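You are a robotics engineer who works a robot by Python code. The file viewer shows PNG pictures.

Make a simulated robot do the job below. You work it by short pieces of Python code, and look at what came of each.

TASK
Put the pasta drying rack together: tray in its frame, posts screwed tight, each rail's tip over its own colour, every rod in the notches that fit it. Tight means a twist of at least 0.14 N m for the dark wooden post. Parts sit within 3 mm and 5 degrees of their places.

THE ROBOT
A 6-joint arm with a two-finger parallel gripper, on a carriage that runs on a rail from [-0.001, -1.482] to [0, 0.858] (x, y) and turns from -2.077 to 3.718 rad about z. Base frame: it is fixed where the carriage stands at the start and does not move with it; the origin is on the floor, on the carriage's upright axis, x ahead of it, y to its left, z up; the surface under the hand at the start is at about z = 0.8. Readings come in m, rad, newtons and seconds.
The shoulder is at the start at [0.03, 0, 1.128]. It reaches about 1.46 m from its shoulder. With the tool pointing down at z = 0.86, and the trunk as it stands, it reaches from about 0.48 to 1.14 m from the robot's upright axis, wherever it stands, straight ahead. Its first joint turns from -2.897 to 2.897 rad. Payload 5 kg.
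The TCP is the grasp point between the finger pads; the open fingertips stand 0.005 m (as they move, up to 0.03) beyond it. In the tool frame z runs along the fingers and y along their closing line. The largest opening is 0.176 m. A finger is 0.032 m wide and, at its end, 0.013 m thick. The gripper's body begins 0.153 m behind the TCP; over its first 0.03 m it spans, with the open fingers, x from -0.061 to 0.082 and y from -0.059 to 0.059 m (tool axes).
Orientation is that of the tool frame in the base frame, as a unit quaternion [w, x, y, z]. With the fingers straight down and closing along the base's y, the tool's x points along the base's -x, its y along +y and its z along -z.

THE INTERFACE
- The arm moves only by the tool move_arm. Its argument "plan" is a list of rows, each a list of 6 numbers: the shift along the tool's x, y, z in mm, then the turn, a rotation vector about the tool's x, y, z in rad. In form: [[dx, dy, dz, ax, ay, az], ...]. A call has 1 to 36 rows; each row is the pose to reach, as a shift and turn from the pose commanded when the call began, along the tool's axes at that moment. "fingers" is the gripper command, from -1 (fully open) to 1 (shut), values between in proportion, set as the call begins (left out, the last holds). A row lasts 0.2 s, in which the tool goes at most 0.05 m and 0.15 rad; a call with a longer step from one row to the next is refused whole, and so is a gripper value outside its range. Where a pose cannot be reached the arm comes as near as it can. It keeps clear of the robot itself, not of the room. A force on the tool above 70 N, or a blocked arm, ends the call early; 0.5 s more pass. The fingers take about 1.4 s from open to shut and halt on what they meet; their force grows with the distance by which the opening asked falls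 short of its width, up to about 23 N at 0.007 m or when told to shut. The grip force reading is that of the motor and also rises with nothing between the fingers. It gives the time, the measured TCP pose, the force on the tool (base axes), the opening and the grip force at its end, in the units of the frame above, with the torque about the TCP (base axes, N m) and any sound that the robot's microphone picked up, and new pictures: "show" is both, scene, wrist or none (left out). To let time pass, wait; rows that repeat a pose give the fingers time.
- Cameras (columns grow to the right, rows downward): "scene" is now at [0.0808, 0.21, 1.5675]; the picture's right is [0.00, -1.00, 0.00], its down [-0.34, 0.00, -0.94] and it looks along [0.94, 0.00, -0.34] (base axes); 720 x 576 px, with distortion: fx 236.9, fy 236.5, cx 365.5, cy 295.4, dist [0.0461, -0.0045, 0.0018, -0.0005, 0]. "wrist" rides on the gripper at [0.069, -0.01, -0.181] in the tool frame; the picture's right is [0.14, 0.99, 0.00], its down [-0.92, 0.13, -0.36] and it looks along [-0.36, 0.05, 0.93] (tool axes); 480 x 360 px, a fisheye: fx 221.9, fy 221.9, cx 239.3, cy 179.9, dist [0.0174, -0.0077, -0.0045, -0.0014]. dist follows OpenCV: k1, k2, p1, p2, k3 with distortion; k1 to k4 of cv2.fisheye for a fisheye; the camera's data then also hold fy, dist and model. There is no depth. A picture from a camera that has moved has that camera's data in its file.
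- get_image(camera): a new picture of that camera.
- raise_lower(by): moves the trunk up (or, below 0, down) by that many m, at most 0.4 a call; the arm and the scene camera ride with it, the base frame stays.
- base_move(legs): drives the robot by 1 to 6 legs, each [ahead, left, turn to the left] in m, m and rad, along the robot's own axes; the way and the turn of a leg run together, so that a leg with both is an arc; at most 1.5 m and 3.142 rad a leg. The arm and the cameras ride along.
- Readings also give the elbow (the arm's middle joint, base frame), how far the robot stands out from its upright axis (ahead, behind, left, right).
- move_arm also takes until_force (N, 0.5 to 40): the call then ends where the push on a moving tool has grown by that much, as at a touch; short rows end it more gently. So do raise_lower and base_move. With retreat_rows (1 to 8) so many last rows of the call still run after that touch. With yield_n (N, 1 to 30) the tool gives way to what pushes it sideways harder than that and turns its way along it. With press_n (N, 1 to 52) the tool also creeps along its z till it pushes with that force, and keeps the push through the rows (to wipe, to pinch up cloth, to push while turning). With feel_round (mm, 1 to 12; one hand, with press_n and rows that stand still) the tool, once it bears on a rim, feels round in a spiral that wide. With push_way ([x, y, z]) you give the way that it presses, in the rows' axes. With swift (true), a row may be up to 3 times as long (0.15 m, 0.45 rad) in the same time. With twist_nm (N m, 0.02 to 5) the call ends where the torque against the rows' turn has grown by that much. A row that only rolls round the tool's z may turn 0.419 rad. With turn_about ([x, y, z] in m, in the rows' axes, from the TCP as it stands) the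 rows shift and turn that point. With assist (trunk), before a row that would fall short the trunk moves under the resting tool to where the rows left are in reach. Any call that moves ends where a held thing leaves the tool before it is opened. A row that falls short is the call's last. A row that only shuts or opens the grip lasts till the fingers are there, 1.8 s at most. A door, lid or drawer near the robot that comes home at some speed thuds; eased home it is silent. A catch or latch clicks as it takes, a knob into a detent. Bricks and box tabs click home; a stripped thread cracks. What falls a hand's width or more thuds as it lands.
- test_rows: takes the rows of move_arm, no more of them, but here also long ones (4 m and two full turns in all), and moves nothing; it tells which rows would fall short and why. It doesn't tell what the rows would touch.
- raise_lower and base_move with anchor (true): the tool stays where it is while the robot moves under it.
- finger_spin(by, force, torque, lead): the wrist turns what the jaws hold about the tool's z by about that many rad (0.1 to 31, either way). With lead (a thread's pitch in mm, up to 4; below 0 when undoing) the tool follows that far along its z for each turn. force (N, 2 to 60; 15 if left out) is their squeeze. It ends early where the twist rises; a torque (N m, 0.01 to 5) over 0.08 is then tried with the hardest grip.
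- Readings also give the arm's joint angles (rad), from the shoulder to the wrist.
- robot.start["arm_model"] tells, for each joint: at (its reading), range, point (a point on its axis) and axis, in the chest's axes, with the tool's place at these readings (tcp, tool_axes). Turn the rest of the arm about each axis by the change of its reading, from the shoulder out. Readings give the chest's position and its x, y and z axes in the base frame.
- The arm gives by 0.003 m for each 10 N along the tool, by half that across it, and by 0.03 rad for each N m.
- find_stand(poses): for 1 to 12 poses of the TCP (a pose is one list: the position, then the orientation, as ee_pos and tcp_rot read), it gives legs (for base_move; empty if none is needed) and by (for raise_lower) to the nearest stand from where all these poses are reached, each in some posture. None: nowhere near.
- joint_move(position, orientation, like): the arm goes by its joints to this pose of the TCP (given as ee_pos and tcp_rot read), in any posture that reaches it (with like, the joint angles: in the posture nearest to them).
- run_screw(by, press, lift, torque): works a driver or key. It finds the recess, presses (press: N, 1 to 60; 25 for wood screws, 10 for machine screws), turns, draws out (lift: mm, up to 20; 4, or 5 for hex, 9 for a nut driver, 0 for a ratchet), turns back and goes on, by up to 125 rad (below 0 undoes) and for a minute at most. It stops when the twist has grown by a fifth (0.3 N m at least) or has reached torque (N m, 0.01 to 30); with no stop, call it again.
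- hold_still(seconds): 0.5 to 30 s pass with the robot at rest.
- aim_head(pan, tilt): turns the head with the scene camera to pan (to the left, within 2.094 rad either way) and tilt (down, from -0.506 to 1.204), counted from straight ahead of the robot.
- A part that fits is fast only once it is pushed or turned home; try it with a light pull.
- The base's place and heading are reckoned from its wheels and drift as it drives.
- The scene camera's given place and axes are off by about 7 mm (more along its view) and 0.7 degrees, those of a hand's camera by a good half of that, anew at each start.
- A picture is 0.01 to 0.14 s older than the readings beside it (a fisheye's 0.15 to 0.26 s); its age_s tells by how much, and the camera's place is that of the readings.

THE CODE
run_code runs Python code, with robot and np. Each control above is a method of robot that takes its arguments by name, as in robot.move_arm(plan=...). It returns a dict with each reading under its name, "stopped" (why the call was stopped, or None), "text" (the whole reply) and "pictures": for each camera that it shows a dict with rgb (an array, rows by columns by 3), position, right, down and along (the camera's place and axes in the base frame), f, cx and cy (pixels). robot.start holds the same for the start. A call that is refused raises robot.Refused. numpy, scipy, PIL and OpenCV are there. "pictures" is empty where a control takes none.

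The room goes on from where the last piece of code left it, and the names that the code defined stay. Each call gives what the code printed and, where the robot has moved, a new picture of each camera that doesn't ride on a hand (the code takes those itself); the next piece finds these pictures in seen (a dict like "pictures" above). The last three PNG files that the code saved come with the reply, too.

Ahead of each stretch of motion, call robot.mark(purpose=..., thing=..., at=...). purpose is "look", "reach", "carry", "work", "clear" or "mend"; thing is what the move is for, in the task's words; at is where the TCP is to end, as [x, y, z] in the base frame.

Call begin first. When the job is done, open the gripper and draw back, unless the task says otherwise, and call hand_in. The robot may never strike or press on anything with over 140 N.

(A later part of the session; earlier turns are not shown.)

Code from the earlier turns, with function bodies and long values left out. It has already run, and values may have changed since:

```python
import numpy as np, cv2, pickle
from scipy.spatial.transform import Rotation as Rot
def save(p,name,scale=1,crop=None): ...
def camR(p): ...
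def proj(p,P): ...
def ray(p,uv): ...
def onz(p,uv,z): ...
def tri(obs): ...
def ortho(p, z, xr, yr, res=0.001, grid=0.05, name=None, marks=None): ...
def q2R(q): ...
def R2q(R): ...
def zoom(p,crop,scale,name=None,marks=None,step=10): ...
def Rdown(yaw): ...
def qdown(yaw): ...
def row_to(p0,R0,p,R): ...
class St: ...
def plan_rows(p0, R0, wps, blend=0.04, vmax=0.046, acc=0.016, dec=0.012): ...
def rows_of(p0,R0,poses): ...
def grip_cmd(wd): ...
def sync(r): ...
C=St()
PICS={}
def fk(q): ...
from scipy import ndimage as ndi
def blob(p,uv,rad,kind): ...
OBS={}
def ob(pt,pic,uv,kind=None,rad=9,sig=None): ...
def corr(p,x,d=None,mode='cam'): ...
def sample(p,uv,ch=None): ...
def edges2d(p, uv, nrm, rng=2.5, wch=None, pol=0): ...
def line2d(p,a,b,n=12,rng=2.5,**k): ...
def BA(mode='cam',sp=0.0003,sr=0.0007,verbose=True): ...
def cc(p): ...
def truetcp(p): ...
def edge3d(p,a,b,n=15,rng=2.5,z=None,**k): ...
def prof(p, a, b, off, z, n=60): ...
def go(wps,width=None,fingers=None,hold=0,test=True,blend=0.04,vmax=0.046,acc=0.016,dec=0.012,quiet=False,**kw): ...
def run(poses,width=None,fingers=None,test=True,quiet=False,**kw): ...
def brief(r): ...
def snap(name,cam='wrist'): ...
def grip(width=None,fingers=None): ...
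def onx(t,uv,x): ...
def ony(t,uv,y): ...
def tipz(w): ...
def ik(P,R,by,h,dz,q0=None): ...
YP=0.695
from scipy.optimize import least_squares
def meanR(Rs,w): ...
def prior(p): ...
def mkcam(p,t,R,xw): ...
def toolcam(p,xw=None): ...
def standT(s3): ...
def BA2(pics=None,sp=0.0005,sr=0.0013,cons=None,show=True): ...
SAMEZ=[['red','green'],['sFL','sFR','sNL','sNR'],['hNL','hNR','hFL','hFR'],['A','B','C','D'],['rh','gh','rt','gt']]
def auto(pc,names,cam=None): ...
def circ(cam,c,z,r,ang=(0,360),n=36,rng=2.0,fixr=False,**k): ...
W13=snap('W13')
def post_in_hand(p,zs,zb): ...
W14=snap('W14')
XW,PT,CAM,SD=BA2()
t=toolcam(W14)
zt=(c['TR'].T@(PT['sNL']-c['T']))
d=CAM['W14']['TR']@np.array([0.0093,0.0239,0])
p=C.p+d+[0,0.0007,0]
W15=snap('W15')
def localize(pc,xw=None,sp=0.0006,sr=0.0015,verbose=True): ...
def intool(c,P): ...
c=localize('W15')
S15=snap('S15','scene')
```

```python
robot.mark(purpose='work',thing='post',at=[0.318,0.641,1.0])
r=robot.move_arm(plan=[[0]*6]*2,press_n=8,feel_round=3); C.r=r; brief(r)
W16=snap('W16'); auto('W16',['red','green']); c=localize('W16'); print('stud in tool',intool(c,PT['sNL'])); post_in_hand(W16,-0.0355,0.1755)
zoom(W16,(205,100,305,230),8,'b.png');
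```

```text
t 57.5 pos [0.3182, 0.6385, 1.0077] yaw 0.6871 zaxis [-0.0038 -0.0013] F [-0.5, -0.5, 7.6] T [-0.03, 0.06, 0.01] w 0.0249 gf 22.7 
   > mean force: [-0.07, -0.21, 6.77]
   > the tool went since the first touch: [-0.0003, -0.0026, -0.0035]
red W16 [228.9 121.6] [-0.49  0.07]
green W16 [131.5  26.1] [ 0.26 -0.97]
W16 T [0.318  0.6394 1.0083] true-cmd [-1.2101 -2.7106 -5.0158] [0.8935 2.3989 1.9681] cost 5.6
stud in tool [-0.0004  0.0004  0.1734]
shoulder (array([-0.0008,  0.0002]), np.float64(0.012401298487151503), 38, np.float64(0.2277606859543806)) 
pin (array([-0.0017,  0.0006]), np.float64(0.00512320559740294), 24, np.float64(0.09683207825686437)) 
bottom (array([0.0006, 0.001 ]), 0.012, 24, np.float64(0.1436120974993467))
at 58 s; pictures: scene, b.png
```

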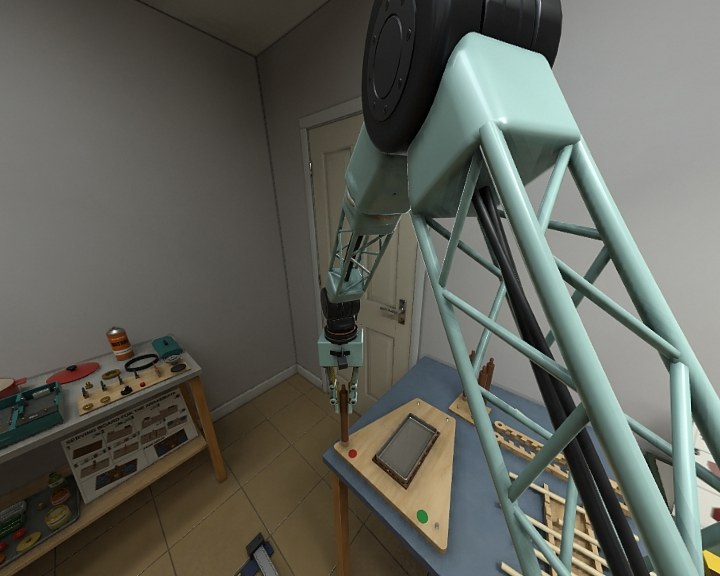

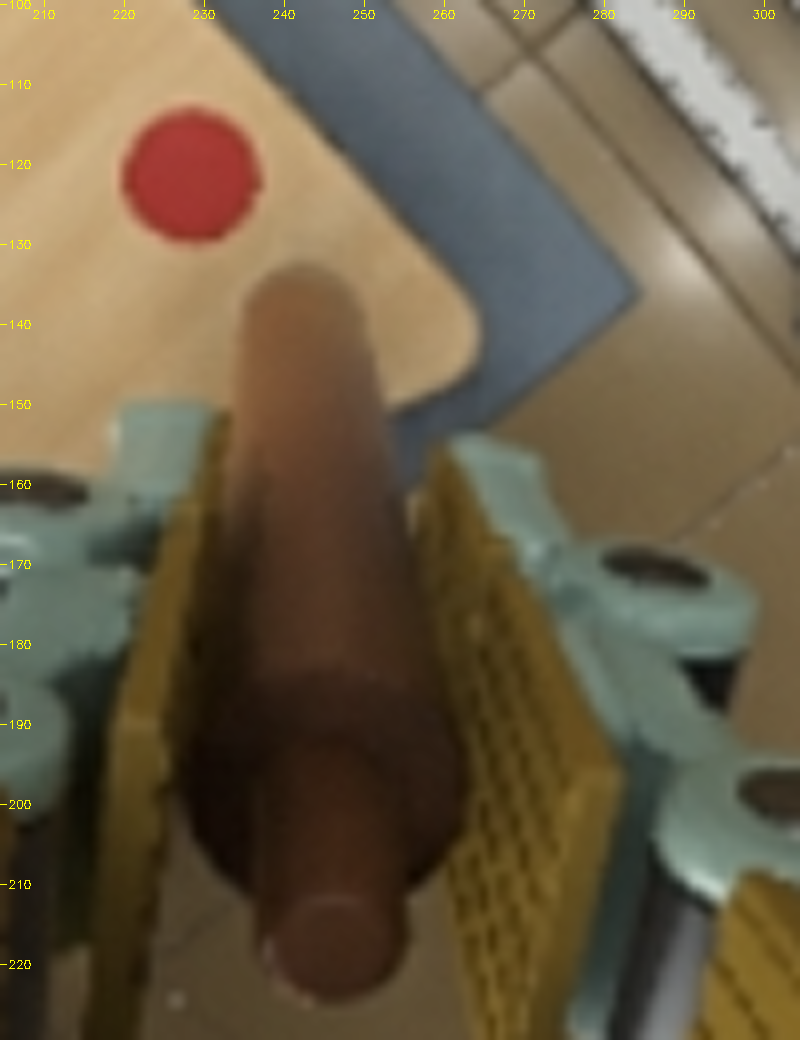

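```python
S16=snap('S16','scene')
def shift(a,b,box):
    A=a['rgb'][box[1]:box[3],box[0]:box[2]].astype(float); yy,xx=np.mgrid[box[1]:box[3],box[0]:box[2]]
    def f(v):
        B=np.stack([ndi.map_coordinates(b['rgb'][...,k].astype(float),[yy+v[1],xx+v[0]],order=3) for k in range(3)],-1)
        return (B*v[2]-A).ravel()
    return least_squares(f,[0.01,0.01,1],diff_step=None).x
print('foot',shift(S15,S16,(339,437,350,449)),'pin',shift(S15,S16,(339,380,346,391)),'joint',shift(S15,S16,(328,395,337,405)),'dot',shift(S15,S16,(346,447,359,460)))
print(proj(S16,[0.318,0.64,0.83])-proj(S16,[0.318,0.64,0.831]),proj(S16,[0.318,0.64,1.06])-proj(S16,[0.318,0.64,1.061]))
print([proj(S16,np.array([0.318,0.64,1.06])+d)-proj(S16,[0.318,0.64,1.06]) for d in ([0.001,0,0],[0,0.001,0])])
save(np.hstack([zoom(S15,(322,372,367,462),11),zoom(S16,(322,372,367,462),11)]),'a.png')
```

```text
foot [0.12   0.0007 1.0191] pin [0.831  0.7886 0.9871] joint [0.4332 1.534  1.0079] dot [-0.0155  0.0064  1.0019]
[0.0085 0.2288] [0.0108 0.2734]
[array([ 0.2415, -0.1851]), array([-0.234 , -0.1544])]
at 58 s; pictures: a.png
```

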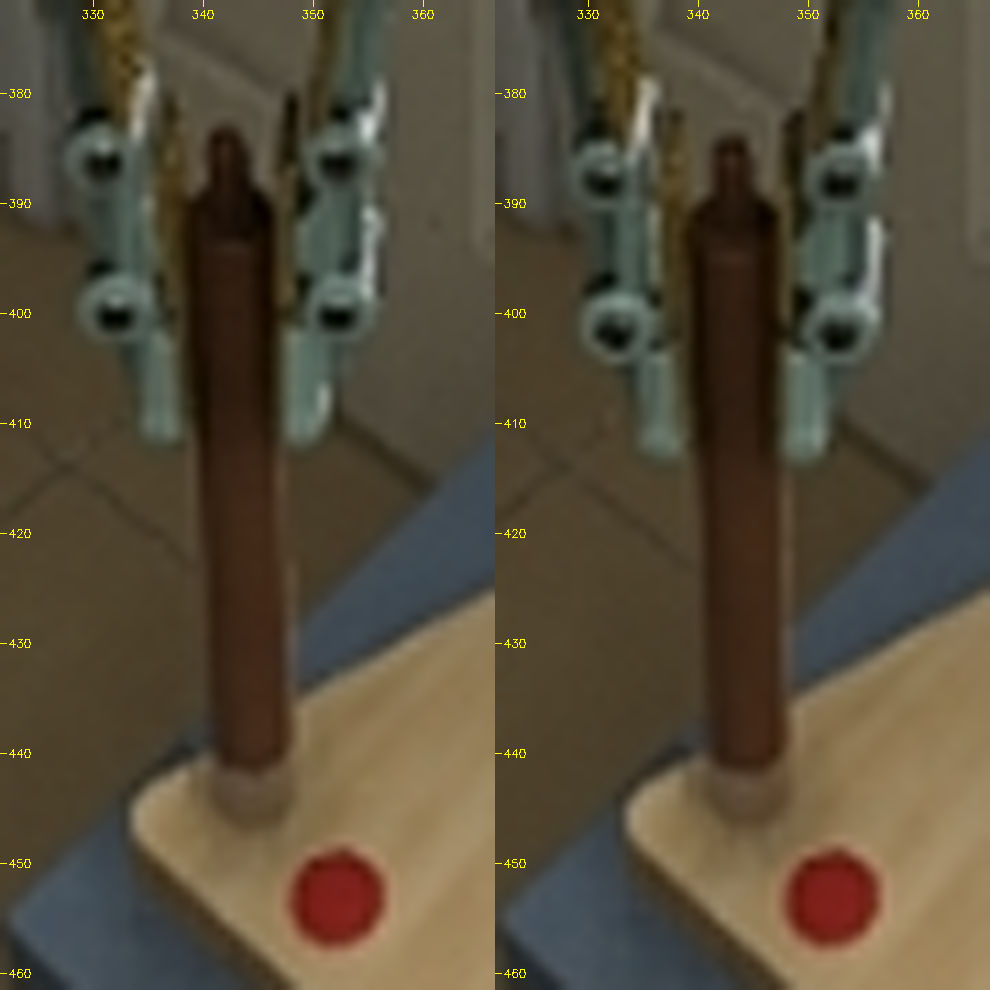

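```python
print(C.r['joint angles'])
rows=[[0,0,0,0,0,a] for a in [0.15,0.45,0.8,1.15,1.5,1.85,2.15,2.35]]
r=robot.move_arm(plan=rows,press_n=4,twist_nm=0.25); C.r=r; brief(r); print(r['joint angles'])
C.R=Rdown(YP-2.35); C.p=np.array(r['ee_pos'])
W17=snap('W17'); S17=snap('S17','scene'); post_in_hand(W17,-0.039,0.172)
print('foot',shift(S16,S17,(339,437,350,449)))
save(W17,'a.png',2)
```

```text
[-0.424, 0.504, 0.0, 1.948, 0.005, 0.691, 0.433]
t 60.4 pos [0.3177, 0.6391, 0.9996] yaw -1.6542 zaxis [-0.0041  0.0044] F [-3.2, 1.6, 2.4] T [0.12, 0.01, 0.0] w 0.0249 gf 22.8 
[-0.424, 0.51, 0.0, 1.957, 0.009, 0.672, 2.773]
shoulder (array([ 0.0006, -0.0002]), np.float64(0.012069259171301852), 46, np.float64(0.2707728410940268)) 
pin (array([0.0004, 0.    ]), np.float64(0.005694038103274429), 24, np.float64(0.05268031399462744)) 
bottom (array([ 0.0016, -0.0002]), 0.012, 23, np.float64(0.29379387859226025))
foot [0.1379 1.522  0.9838]
at 60 s; pictures: scene, a.png
```

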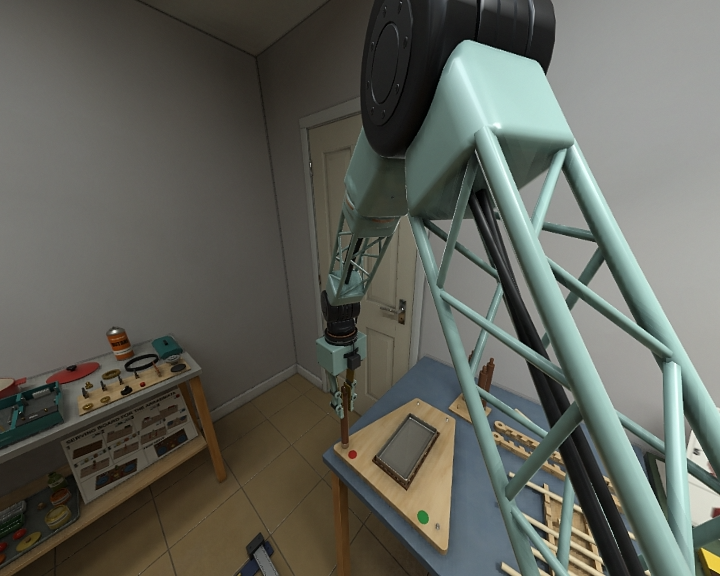

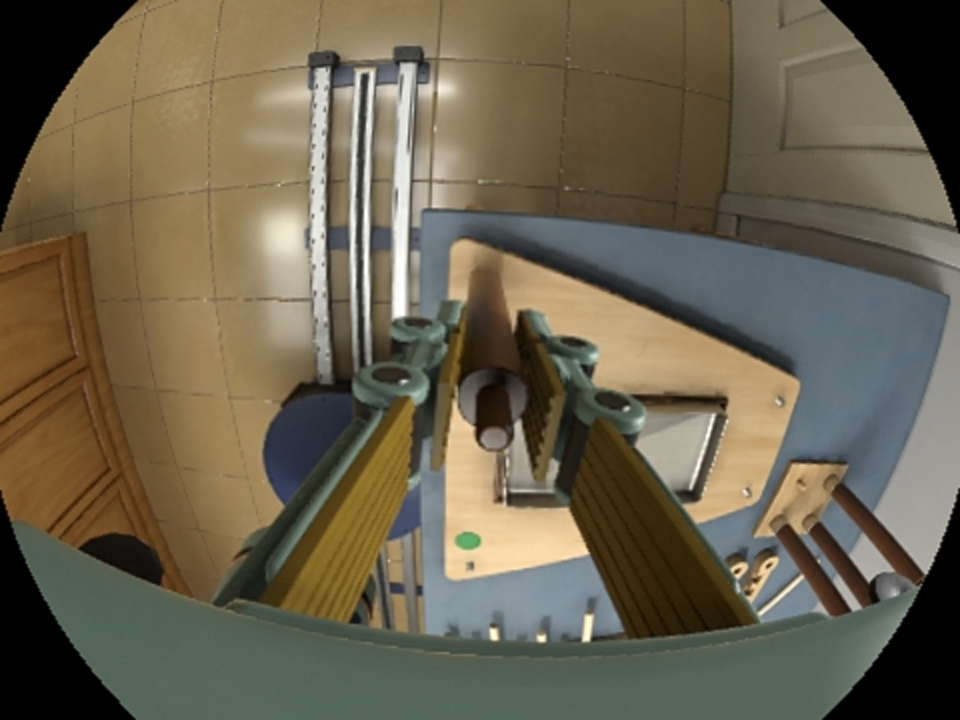

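```python
print(S16['position'],S17['position'])
for nm,b in {'red':(348,448,360,461),'green':(414,507,431,526),'door':(395,298,410,322),'rod':(495,495,530,520),'sFL':(414,397,424,408),'tableC':(318,445,332,468),'far table':(100,320,135,362)}.items(): print(nm,shift(S16,S17,b))
save(np.hstack([zoom(S16,(318,390,468,560),4),zoom(S17,(318,390,468,560),4)]),'a.png')
print(C.r['text'])
```

```text
[-0.0739  0.2122  1.5676] [-0.0739  0.2127  1.5675]
red [-0.0468  0.85    0.9962]
green [0.6845 0.6783 1.0005]
door [0.127  0.0287 0.9901]
rod [-2.6663 -1.4629  0.999 ]
sFL [-0.195   0.1015  0.9929]
tableC [ 0.0296 -0.0003  1.0018]
far table [-0.0263 -0.0636  1.0006]
time: 60.4
ee_pos: [0.3177, 0.6391, 0.9996]
tcp_rot: [-0.003, 0.736, 0.677, 0.0]
force: [-3.2, 1.6, 2.4]
ft_torque: [0.12, 0.01, 0.0]
gripper_width: 0.0249
gripper_force: 22.8
joint angles: [-0.424, 0.51, 0.0, 1.957, 0.009, 0.672, 2.773]
elbow: [0.1771, 0.3407, 1.6739]
joints allow a turn about the tool's z of: [0.175, -5.76]
trunk travel left (down, up): [-0.095, 0.255]
robot x, y, heading: [-0.0017, 0.0007, 0.7]
stands out: [0.805, 1.208, 0.918, 1.395]
chest position: [-0.0004, 0.0005, 1.1284]
chest axes: [[0.7641, 0.6451, 0.0001], [-0.6451, 0.7641, -0.0001], [-0.0001, 0.0001, 1.0]]
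head pan, tilt: [0.0, 0.351]
at 60 s; pictures: a.png
```

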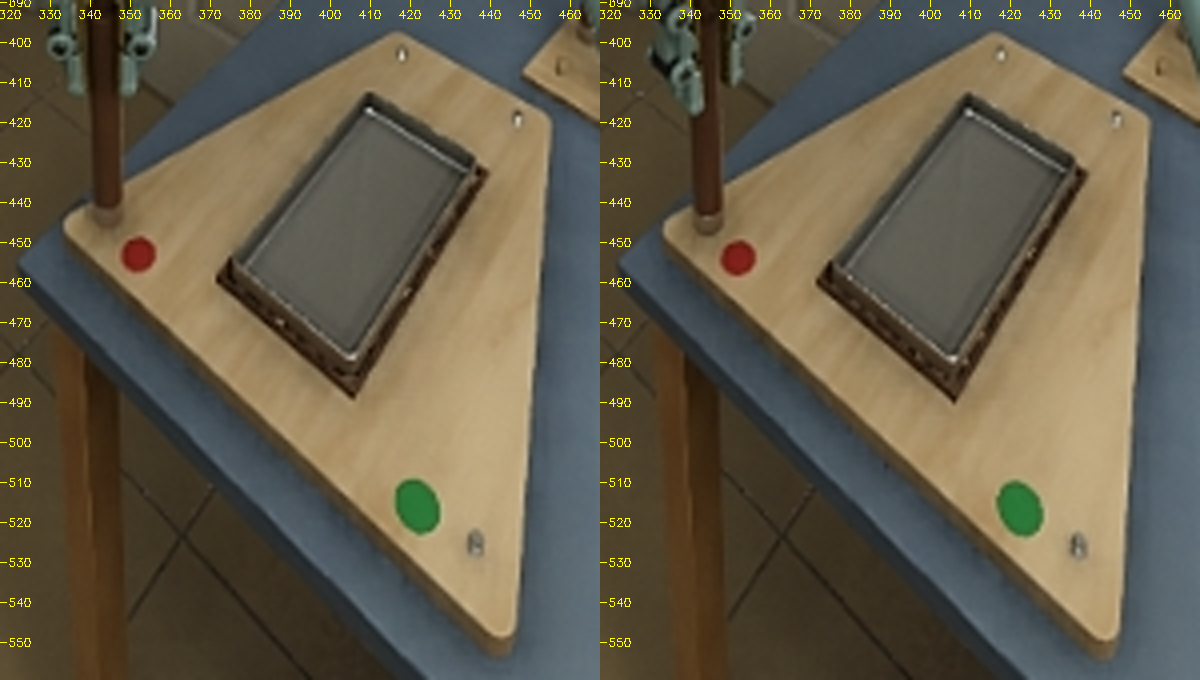

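```python
c17=mkcam(W17,*prior(W17),XW); c14=CAM['W14']; c16=CAM['W16']
a=ortho(c14,0.8237,(0.26,0.38),(0.57,0.70),res=0.00025,grid=0.01,marks=[PT['sNL']])
b=ortho(c16,0.8237,(0.26,0.38),(0.57,0.70),res=0.00025,grid=0.01,marks=[PT['sNL']])
c=ortho(c17,0.8237,(0.26,0.38),(0.57,0.70),res=0.00025,grid=0.01,marks=[PT['sNL']])
save(np.hstack([a,b,c]),'a.png')
zoom(W17,(205,100,305,230),8,'b.png');
ortho(c17,0.8237,(0.24,0.86),(0.25,0.72),res=0.0006,grid=0.05,marks=[PT[k] for k in ['green','sNL','sFL','sFR','sNR','hNL','hNR']],name='c.png');
print(c17['T'],c17['position'])
```

```text
[0.3171 0.6385 1.    ] [0.3095 0.7061 1.1755]
at 60 s; pictures: a.png, b.png, c.png
```

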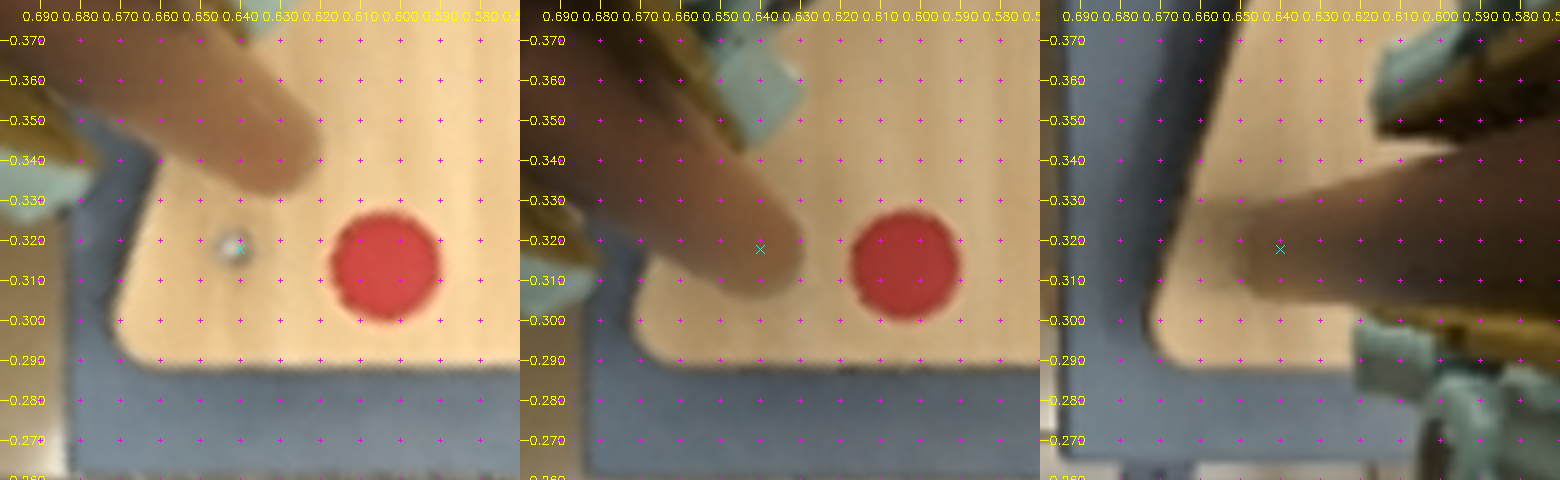

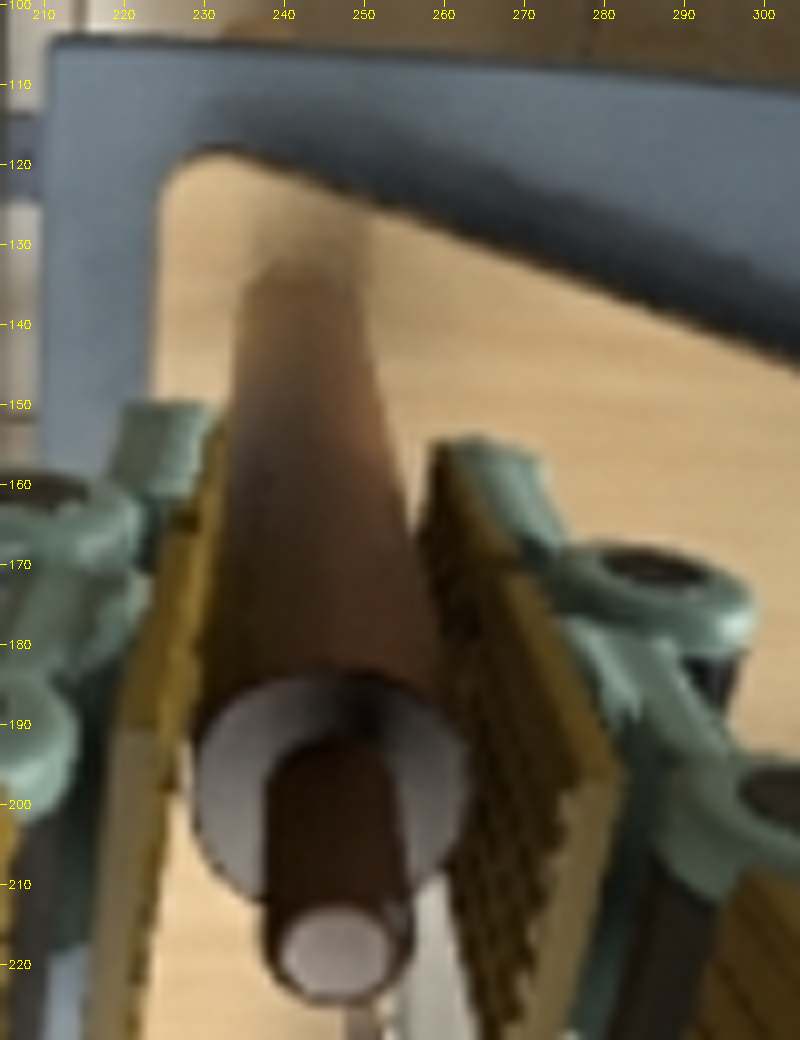

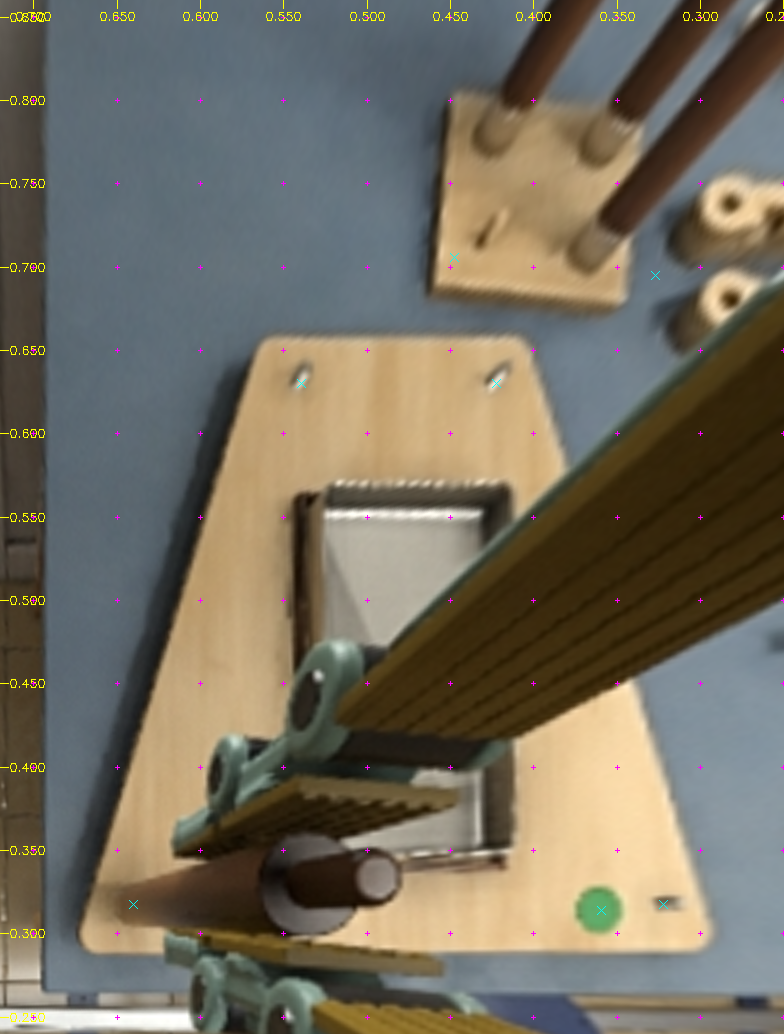

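```python
def tiles(items,scale=10,r=9):
    ims=[]
    for pc,uv in items:
        p=PICS[pc]; u,v=int(round(uv[0])),int(round(uv[1]))
        im=np.pad(p['rgb'],((r+2,r+2),(r+2,r+2),(0,0)))[v+2:v+2*r+3,u+2:u+2*r+3]
        im=cv2.resize(np.ascontiguousarray(im),None,fx=scale,fy=scale,interpolation=cv2.INTER_CUBIC)
        cv2.drawMarker(im,(int((uv[0]-u+r+0.5)*scale),int((uv[1]-v+r+0.5)*scale)),(0,255,255),cv2.MARKER_CROSS,7,1)
        cv2.putText(im,'%s %.1f %.1f'%(pc,uv[0],uv[1]),(2,12),0,0.42,(255,255,0),1); ims.append(np.pad(im,((1,1),(1,1),(0,0))))
    while len(ims)%6: ims.append(np.zeros_like(ims[0]))
    return np.vstack([np.hstack(ims[i:i+6]) for i in range(0,len(ims),6)])
def corner(cam,P,d1,d2,l0=0.004,l1=0.03):
    L=[]
    for d in (d1,d2):
        d=np.array(d,float); uvs=proj(cam,np.array(P)+d*np.linspace(l0,l1,12)[:,None])
        e=line2d(cam,uvs[0],uvs[-1],12,rng=3.5)
        if len(e)<5: return None
        vx,vy,x0,y0=cv2.fitLine(e.astype(np.float32),cv2.DIST_HUBER,0.2,0.01,0.01).ravel(); L.append(np.cross([x0,y0,1],[x0+vx,y0+vy,1]))
    h=np.cross(*L); return h[:2]/h[2]
CAM['W17']=c17
items=[]
for pc in ['W0','W9','W10','W14','W15','W16','W17']:
    uv=corner(CAM[pc],[0.2595,0.690,0.802],[1,0,0],[0,-1,0],l1=0.025); items.append((pc,uv))
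n1=len(items)
for pc in ['W0','W2','W3','W4','W11','W12','W13','W14','W15','W16','W17']:
    uv=corner(CAM[pc],PT['tFL'],[-1,0,0],[0,-1,0],l0=0.01,l1=0.07); items.append((pc,uv))
save(tiles(items),'a.png')
zoom(W17,(360,185,450,310),8,'b.png'); zoom(W14,(15,110,125,225),8,'c.png');
```

```text
at 60 s; pictures: a.png, b.png, c.png
```

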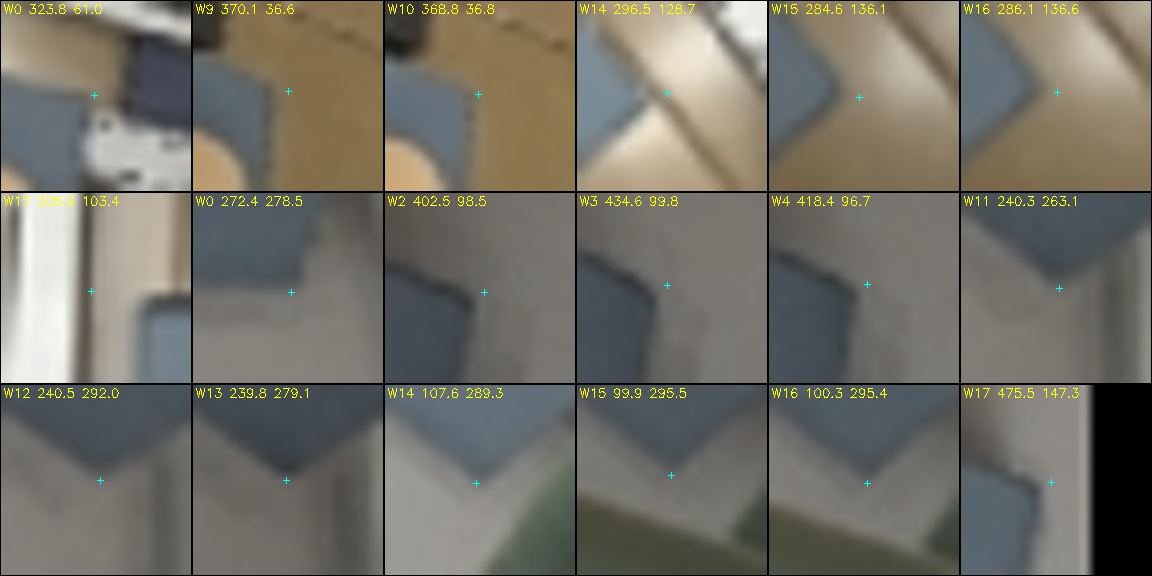

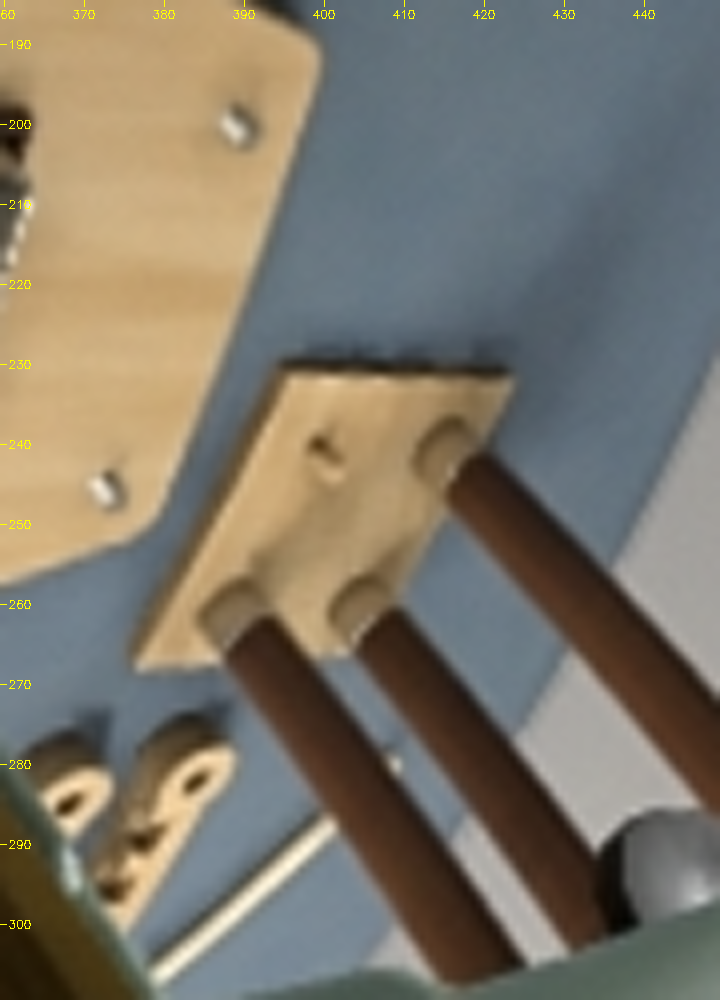

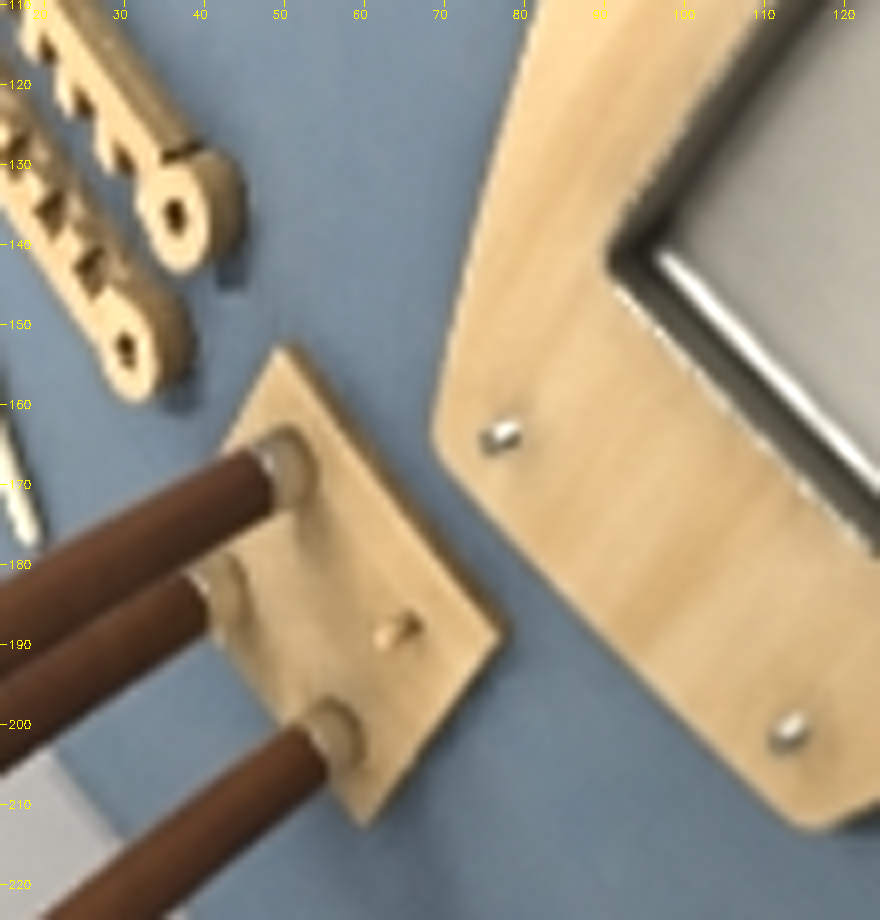

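```python
def corner(cam,P,d1,d2,l0=0.006,l1=0.03):
    P=np.array(P,float)
    for it in range(2):
        L=[]
        for d in (d1,d2):
            d=np.array(d,float); e=edge3d(cam,P+d*l0,P+d*l1,14,rng=3.5 if it==0 else 2)
            if len(e)<6: return None
            n=np.array([-d[1],d[0],0]); L.append((n,np.median(e@n)))
        P[:2]=np.linalg.solve([L[0][0][:2],L[1][0][:2]],[L[0][1],L[1][1]])
    return proj(cam,P)
for n,uv in {'hNL':(395,231.5),'hNR':(376.6,268.2),'hFL':(424.2,231.7)}.items(): ob(n,'W17',uv)
for n,uv in {'hNL':(77.5,189),'hNR':(49.5,152.7),'hFL':(60,213)}.items(): ob(n,'W14',uv)
ob('rh','W17',(368,285),'dark',3,0.3);ob('gh','W17',(383.8,282.2),'dark',3,0.3);ob('rh','W14',(36.5,136.5),'dark',3,0.3);ob('gh','W14',(30.3,153.3),'dark',3,0.3)
items=[]
for pc,P in [('W0',None),('W9',None),('W10',None),('W14',None),('W15',None),('W16',None),('W17',[0.2625,0.6935,0.802])]:
    uv=corner(CAM[pc],P or [0.2595,0.688,0.802],[1,0,0],[0,-1,0],l1=0.028); items.append((pc,uv)); ob('tNL',pc,uv,sig=0.3)
for pc in ['W0','W2','W3','W4','W11','W12','W13','W14','W15','W16','W17']:
    uv=corner(CAM[pc],PT['tFL'],[-1,0,0],[0,-1,0],l0=0.01,l1=0.07); items.append((pc,uv)); ob('tFL',pc,uv,sig=0.3)
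save(tiles(items),'a.png')
SAMEZ.append(['tNL','tFL'])
XW,PT,CAM,SD=BA2()
for n in PT: print(n,PT[n],SD[n])
post_in_hand(W13,-0.0355,0.1755);post_in_hand(W17,-0.039,0.172);
```

```text
rh W17 (368, 285) [368.0731 285.1956]
gh W17 (383.8, 282.2) [383.9636 282.3108]
rh W14 (36.5, 136.5) [ 36.4471 136.5243]
gh W14 (30.3, 153.3) [ 30.3362 153.2313]
cost 87.38912978841489 n 338
wrist [-0.004   0.0001  0.0056  0.0019  0.0007 -0.0064 -0.0001 -0.      0.0002  0.0004]
   sd [0.0002 0.0006 0.0009 0.0018 0.0022 0.001  0.0017 0.002  0.0017 0.0012]
stands [-0.0004  0.0005 -0.0017 -0.0001] pad [0.0142 0.0039 0.0149]
W0 true-cmd [ 0.4415 -0.2815 -0.2671] [ 1.1465 -1.6741 -1.4968] []
W1 true-cmd [-0.9318  0.2291 -0.512 ] [-4.6614  3.7124 -2.3225] []
W10 true-cmd [-0.1417  0.4333 -0.8998] [2.6134 1.1846 3.3039] []
W11 true-cmd [ 0.5281 -0.6445  0.2093] [4.2061 1.3821 1.7637] [('sNL', [1.4, 0.6])]
W12 true-cmd [ 0.8829 -0.3836 -0.6029] [3.6123 0.2502 0.8955] []
W13 true-cmd [ 0.0025  0.7456 -0.5337] [ 2.9687 -0.5392  1.3291] []
W14 true-cmd [-0.5665 -0.188   0.9233] [ 3.634  -2.6263  1.6416] [('tNL', [-1.4, 0.8])]
W15 true-cmd [-1.0275 -0.2691 -1.3877] [-1.1376  4.8136  0.2498] []
W16 true-cmd [-0.4278 -2.5859 -4.6965] [1.1735 1.6954 1.842 ] []
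W17 true-cmd [-0.7296 -0.9352  0.4349] [1.1663 3.2507 3.4375] []
W2 true-cmd [0.6504 0.1881 0.7988] [-0.4542  6.2696 -4.3203] []
W3 true-cmd [-0.5551 -0.501  -1.1722] [ 0.3656 -1.5688 -2.8847] []
W4 true-cmd [ 0.5527 -0.3005 -3.5149] [ 1.8408  0.6948 -2.9003] []
W5 true-cmd [ 1.7221  1.1209 -0.6258] [-1.2684 -1.044  -3.1751] []
W6 true-cmd [ 0.6845  0.2975 -1.2755] [-1.8056  0.3095 -5.841 ] []
W7 true-cmd [ 0.1114 -0.3363 -1.5452] [-3.1287 -0.1221 -1.622 ] []
W8 true-cmd [ 0.9111 -0.0352 -0.9003] [ 0.8568 -1.6598 -2.5069] []
W9 true-cmd [ 0.1066 -1.0779 -2.0989] [ 2.694   1.3343 -2.6553] []
A [0.7305 0.4188 1.0433] [0.0006 0.0006 0.0013]
B [0.7237 0.3533 1.0433] [0.0007 0.0007 0.0013]
C [0.7959 0.4128 1.0432] [0.0012 0.0009 0.0013]
D [0.7906 0.3468 1.0432] [0.0008 0.0007 0.0013]
gh [0.7455 0.2745 0.8177] [0.0005 0.0006 0.0012]
green [0.3151 0.3602 0.8233] [0.0006 0.0006 0.0011]
gt [ 0.7433 -0.054   0.8177] [0.0015 0.0023 0.0012]
hFL [0.8263 0.4371 0.8071] [0.0008 0.0009 0.0013]
hNL [0.7065 0.4476 0.8071] [0.0006 0.0007 0.0013]
hNR [0.6957 0.3281 0.8071] [0.0007 0.0008 0.0013]
red [0.3154 0.6046 0.8233] [0.0005 0.0005 0.0011]
rh [0.6873 0.274  0.8177] [0.0005 0.0006 0.0012]
rt [ 0.6949 -0.0542  0.8177] [0.0015 0.0025 0.0012]
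sFL [0.6317 0.5396 0.8356] [0.0006 0.0005 0.0011]
sFR [0.6315 0.4233 0.8357] [0.0005 0.0005 0.0011]
sNL [0.3197 0.6406 0.8356] [0.0007 0.0007 0.0011]
sNR [0.3191 0.3234 0.8356] [0.0007 0.0006 0.0011]
tFL [0.9821 0.6911 0.7966] [0.001  0.0008 0.0015]
tNL [0.2602 0.6921 0.7966] [0.0007 0.0008 0.0015]
shoulder (array([-0.0007,  0.0005]), np.float64(0.012118384165782446), 43, np.float64(0.2522539233939733)) 
pin (array([-0.0005,  0.0007]), np.float64(0.005900694678093306), 24, np.float64(0.07194030049695278)) 
bottom (array([ 0.0003, -0.0008]), 0.012, 24, np.float64(0.11629977984057345))
shoulder (array([-0.0003, -0.0001]), np.float64(0.012081072155454472), 46, np.float64(0.27156124571343665)) 
pin (array([-0.0006,  0.0001]), np.float64(0.005703912502853624), 24, np.float64(0.05354531090752705)) 
bottom (array([ 0.0006, -0.0002]), 0.012, 23, np.float64(0.2980455120781128))
at 60 s; pictures: a.png
```

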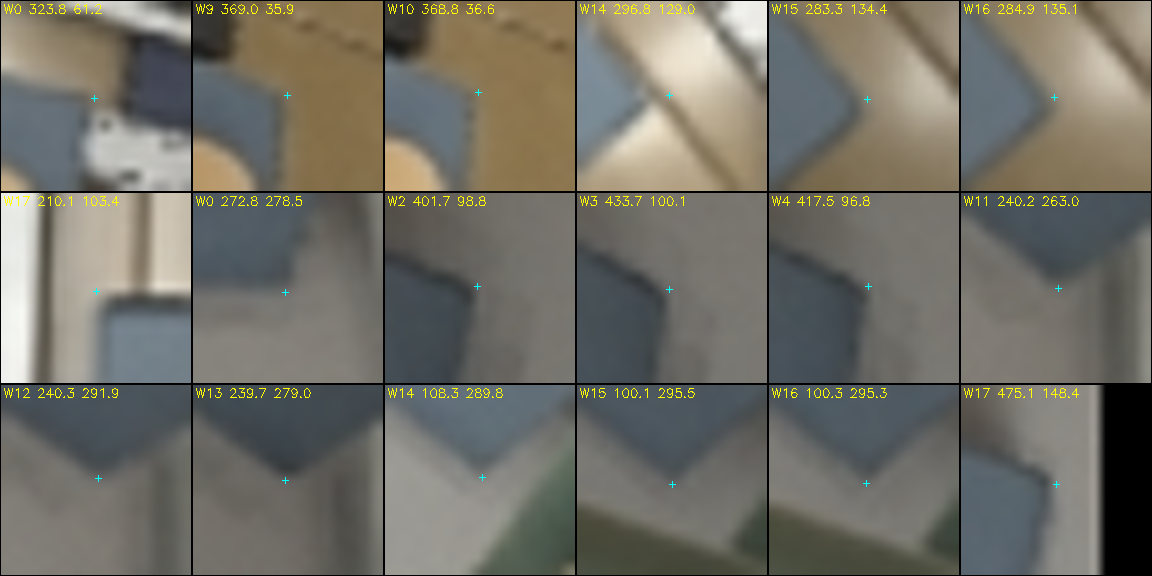

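```python
for pc in ['W14','W16','W17']:
    c=CAM[pc]; e1=edge3d(c,[0.290,0.61,0.8233],[0.290,0.65,0.8233]); e2=edge3d(c,[0.290,0.32,0.8233],[0.290,0.40,0.8233]); e3=edge3d(c,[0.31,0.6695,0.8233],[0.325,0.665,0.8233])
    print(pc,np.median(e1[:,0]),np.median(e2[:,0]),np.median(e3[:,1]+0.3*(e3[:,0]-0.32)),'green',onz(c,blob(PICS[pc],proj(c,PT['green']),10,'green'),0.8233))
c=CAM['W17']; print('foot17',c['T']+c['TR']@np.array([0.0006,-0.0002,0.172]))
c=CAM['W16']; b=post_in_hand(W16,-0.039,0.172)[1]; print('foot16',c['T']+c['TR']@np.r_[b,0.172])
S17b=snap('S17b','scene')
for nm,b in {'red':(348,448,360,461),'green':(414,507,431,526),'near edge':(372,478,392,500),'left edge':(365,410,390,428),'right edge':(445,470,458,500),'wrist':(325,315,362,342)}.items(): print(nm,shift(S16,S17,b),shift(S17,S17b,b))
d=np.dstack([S16['rgb'].mean(-1),S17['rgb'].mean(-1),S17['rgb'].mean(-1)]).astype(np.uint8); save(d,'a.png',4,(300,280,500,570))
```

```text
W14 0.29068621332386785 0.290560110655574 0.6675965862857167 green [0.3151 0.3602 0.8233]
W16 0.29072968605794874 0.29038151705783943 0.667922860320614 green [0.315  0.36   0.8233]
W17 0.28827677285045 0.28968865697731777 0.664676898555509 green [0.3148 0.359  0.8233]
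foot17 [0.3163 0.639  0.828 ]
shoulder (array([-0.0001, -0.0001]), np.float64(0.012104786568391245), 38, np.float64(0.22579082403312997)) 
pin (array([-0.0007,  0.0002]), np.float64(0.004926398647755518), 23, np.float64(0.09843982199915677)) 
bottom (array([0.0001, 0.0009]), 0.012, 24, np.float64(0.12388122599483586))
foot16 [0.3178 0.6404 0.8366]
red [-0.0468  0.85    0.9962] [-0.0031 -0.0081  1.0012]
green [0.6845 0.6783 1.0005] [0.0048 0.0025 0.9996]
near edge [0.0973 0.6547 0.9979] [-0.0164 -0.0171  1.    ]
left edge [0.4114 0.1169 0.9959] [-0.0239  0.0103  1.0008]
right edge [0.1405 3.3793 0.9924] [ 0.0067 -0.0541  1.0013]
wrist [0.1524 2.5701 0.995 ] [ 0.0013 -0.0008  1.0006]
at 60 s; pictures: a.png
```

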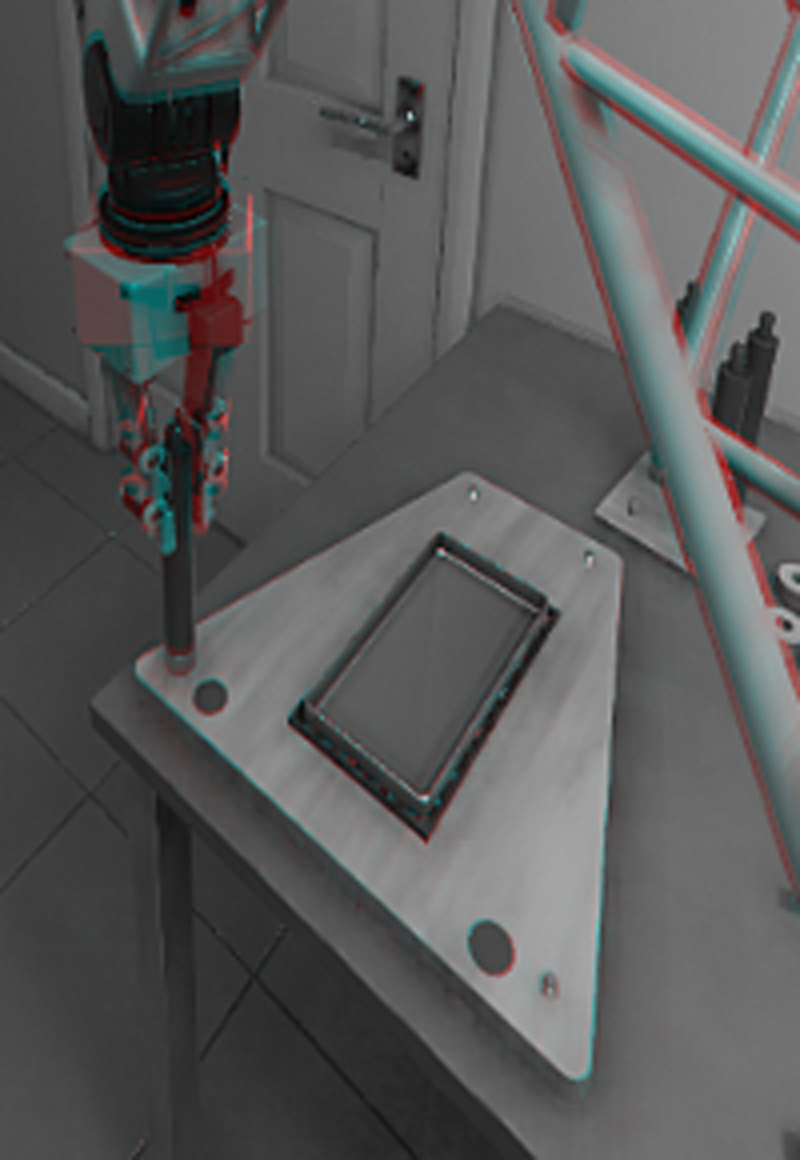

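```python
r=robot.finger_spin(by=31,lead=1.0,torque=0.22); C.r=r; brief(r); print(r['joint angles'])
R=q2R(r['tcp_rot']); C.R=Rdown(np.arctan2(-R[0,1],R[1,1])); C.p=np.array(r['ee_pos'])
W18=snap('W18'); S18=snap('S18','scene'); save(W18,'a.png',2)
save(np.hstack([zoom(S17,(318,370,378,470),8),zoom(S18,(318,370,378,470),8)]),'b.png')
for nm,b in {'red':(348,448,360,461),'green':(414,507,431,526),'foot':(339,438,350,450)}.items(): print(nm,shift(S17,S18,b))
```

```text
t 124.8 pos [0.3158, 0.6408, 0.997] yaw -1.4874 zaxis [0.0082 0.006 ] F [0.0, -0.3, -1.4] T [-0.02, -0.02, -0.01] w 0.0379 gf 0.1 
   > mean force: [0.11, -0.02, -0.11]
   > fingers rolled: 18.675
   > strokes: 7
[-0.431, 0.511, 0.0, 1.965, -0.007, 0.654, 2.627]
red [-0.0759  0.1406  1.0051]
green [-0.012   0.0519  1.0008]
foot [-0.0827  0.8264  0.9859]
at 125 s; pictures: scene, a.png, b.png
```

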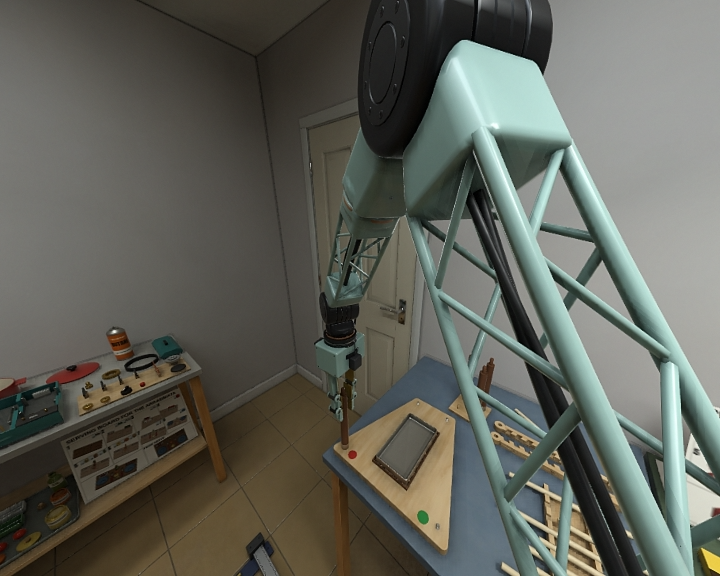

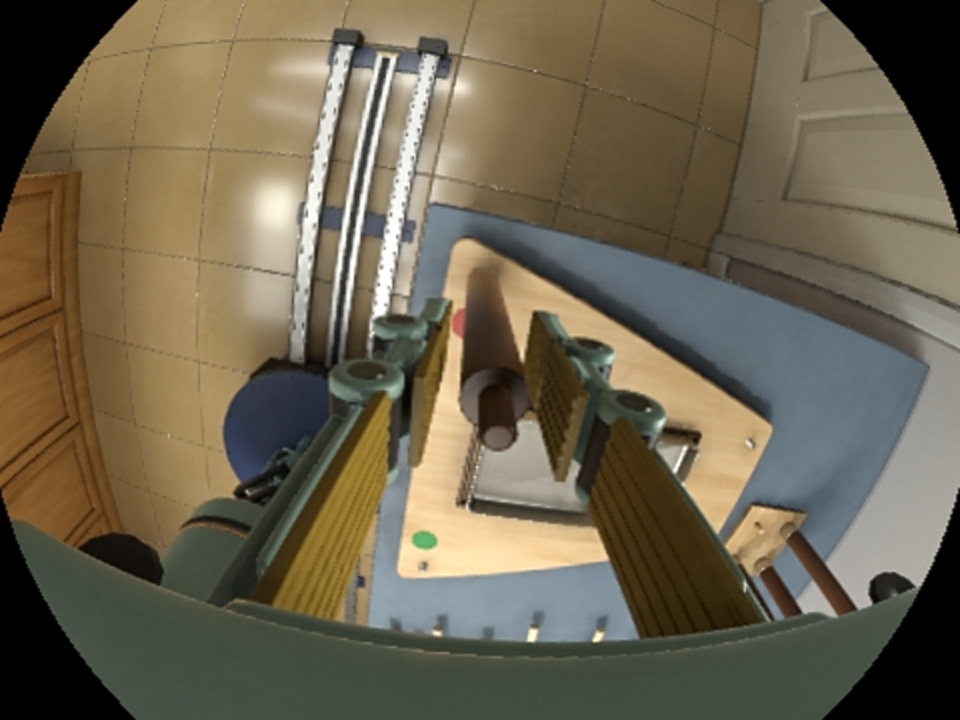

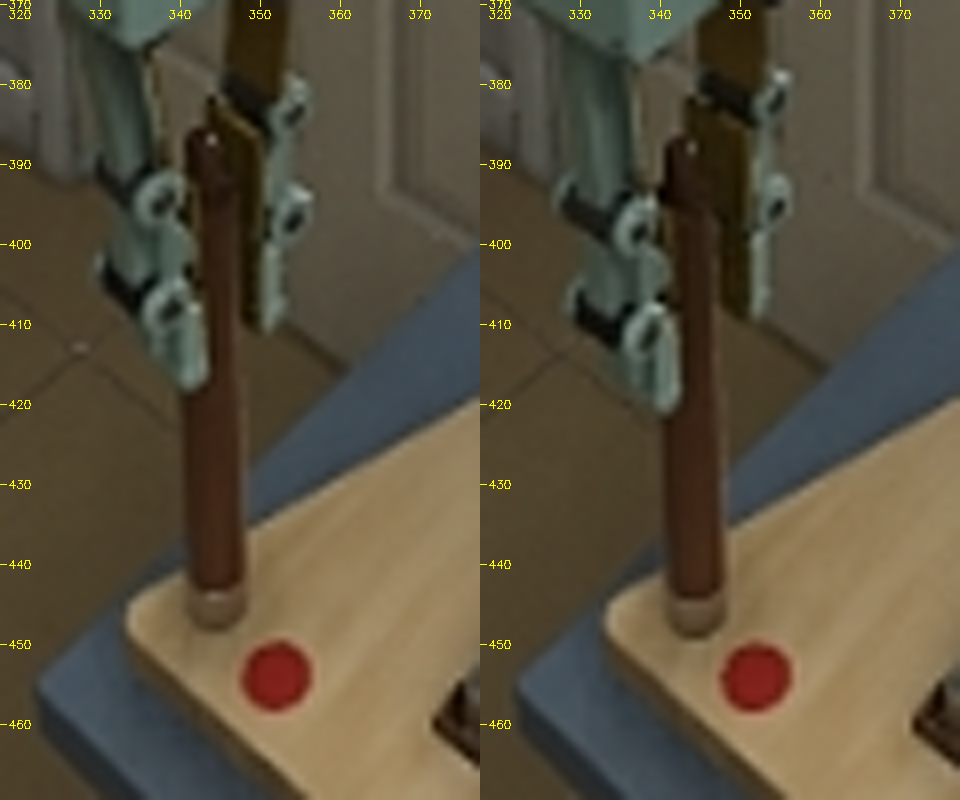

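```python
print({k:v for k,v in C.r.items() if k!='pictures'})
c=mkcam(W18,*prior(W18),XW); post_in_hand(W18,-0.039,0.172); print(c['T'],c['TR'][:,2])
```

```text
{'stopped': None, 'text': 'time: 124.8\nee_pos: [0.3158, 0.6408, 0.997]\ntcp_rot: [0.001, 0.677, 0.736, 0.005]\nforce: [0.0, -0.3, -1.4]\nmean force: [0.11, -0.02, -0.11]\nft_torque: [-0.02, -0.02, -0.01]\ngripper_width: 0.0379\ngripper_force: 0.1\njoint angles: [-0.431, 0.511, 0.0, 1.965, -0.007, 0.654, 2.627]\nelbow: [0.1742, 0.3445, 1.6713]\ntrunk travel left (down, up): [-0.095, 0.255]\nrobot x, y, heading: [-0.0017, 0.0007, 0.7]\nstands out: [0.805, 1.208, 0.918, 1.395]\nchest position: [-0.0003, 0.0005, 1.1284]\nchest axes: [[0.7641, 0.6451, 0.0], [-0.6451, 0.7641, 0.0], [0.0, 0.0, 1.0]]\nhead pan, tilt: [0.0, 0.351]\nfingers rolled: 18.675\nstrokes: 7', 'time': 124.8, 'ee_pos': [0.3158, 0.6408, 0.997], 'tcp_rot': [0.001, 0.677, 0.736, 0.005], 'force': [0.0, -0.3, -1.4], 'mean force': [0.11, -0.02, -0.11], 'ft_torque': [-0.02, -0.02, -0.01], 'gripper_width': 0.0379, 'gripper_force': 0.1, 'joint angles': [-0.431, 0.511, 0.0, 1.965, -0.007, 0.654, 2.627], 'elbow': [0.1742, 0.3445, 1.6713], 'trunk travel left (down, up)': [-0.095, 0.255], 'robot x, y, heading': [-0.0017, 0.0007, 0.7], 'stands out': [0.805, 1.208, 0.918, 1.395], 'chest position': [-0.0003, 0.0005, 1.1284], 'chest axes': [[0.7641, 0.6451, 0.0], [-0.6451, 0.7641, 0.0], [0.0, 0.0, 1.0]], 'head pan, tilt': [0.0, 0.351], 'fingers rolled': 18.675, 'strokes': 7}
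shoulder (array([-0.0001,  0.0008]), np.float64(0.012370091230242481), 45, np.float64(0.1972684506660501)) 
pin (array([0.    , 0.0009]), np.float64(0.005947514937968616), 24, np.float64(0.13665857738025214)) 
bottom (array([-0.0006, -0.0015]), 0.012, 20, np.float64(0.20592499362193878))
[0.3167 0.64   0.9978] [ 0.006   0.0047 -1.    ]
at 125 s; pictures: none, as the robot has not moved
```

```python
def spin(by=31,torque=0.22):
    r=robot.finger_spin(by=by,lead=1.0,torque=torque); C.r=r; brief(r); print(r['joint angles'],r['stopped'])
    R=q2R(r['tcp_rot']); C.R=Rdown(np.arctan2(-R[0,1],R[1,1])); C.p=np.array(r['ee_pos']); return r
r=spin()
W19=snap('W19'); S19=snap('S19','scene')
save(np.hstack([zoom(S18,(318,370,378,470),8),zoom(S19,(318,370,378,470),8)]),'b.png')
for nm,b in {'red':(348,448,360,461),'green':(414,507,431,526),'foot':(339,438,350,450)}.items(): print(nm,shift(S18,S19,b))
```

```text
t 163.4 pos [0.3166, 0.639, 0.9962] yaw 1.1765 zaxis [0.0061 0.0089] F [-0.4, 0.2, 0.8] T [-0.01, -0.01, -0.01] w 0.0379 gf 0.0 stopped
   > mean force: [0.03, 0.04, 0.01]
   > fingers rolled: 5.445
   > strokes: 5
   > stopped: the twist at the wrist rose to the torque asked for
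[-0.429, 0.513, 0.0, 1.967, -0.003, 0.653, -0.044] the twist at the wrist rose to the torque asked for
red [-0.007   0.0081  0.9951]
green [-0.0021  0.0005  0.9991]
foot [-0.0276  0.2047  1.0018]
at 163 s; pictures: scene, b.png
```

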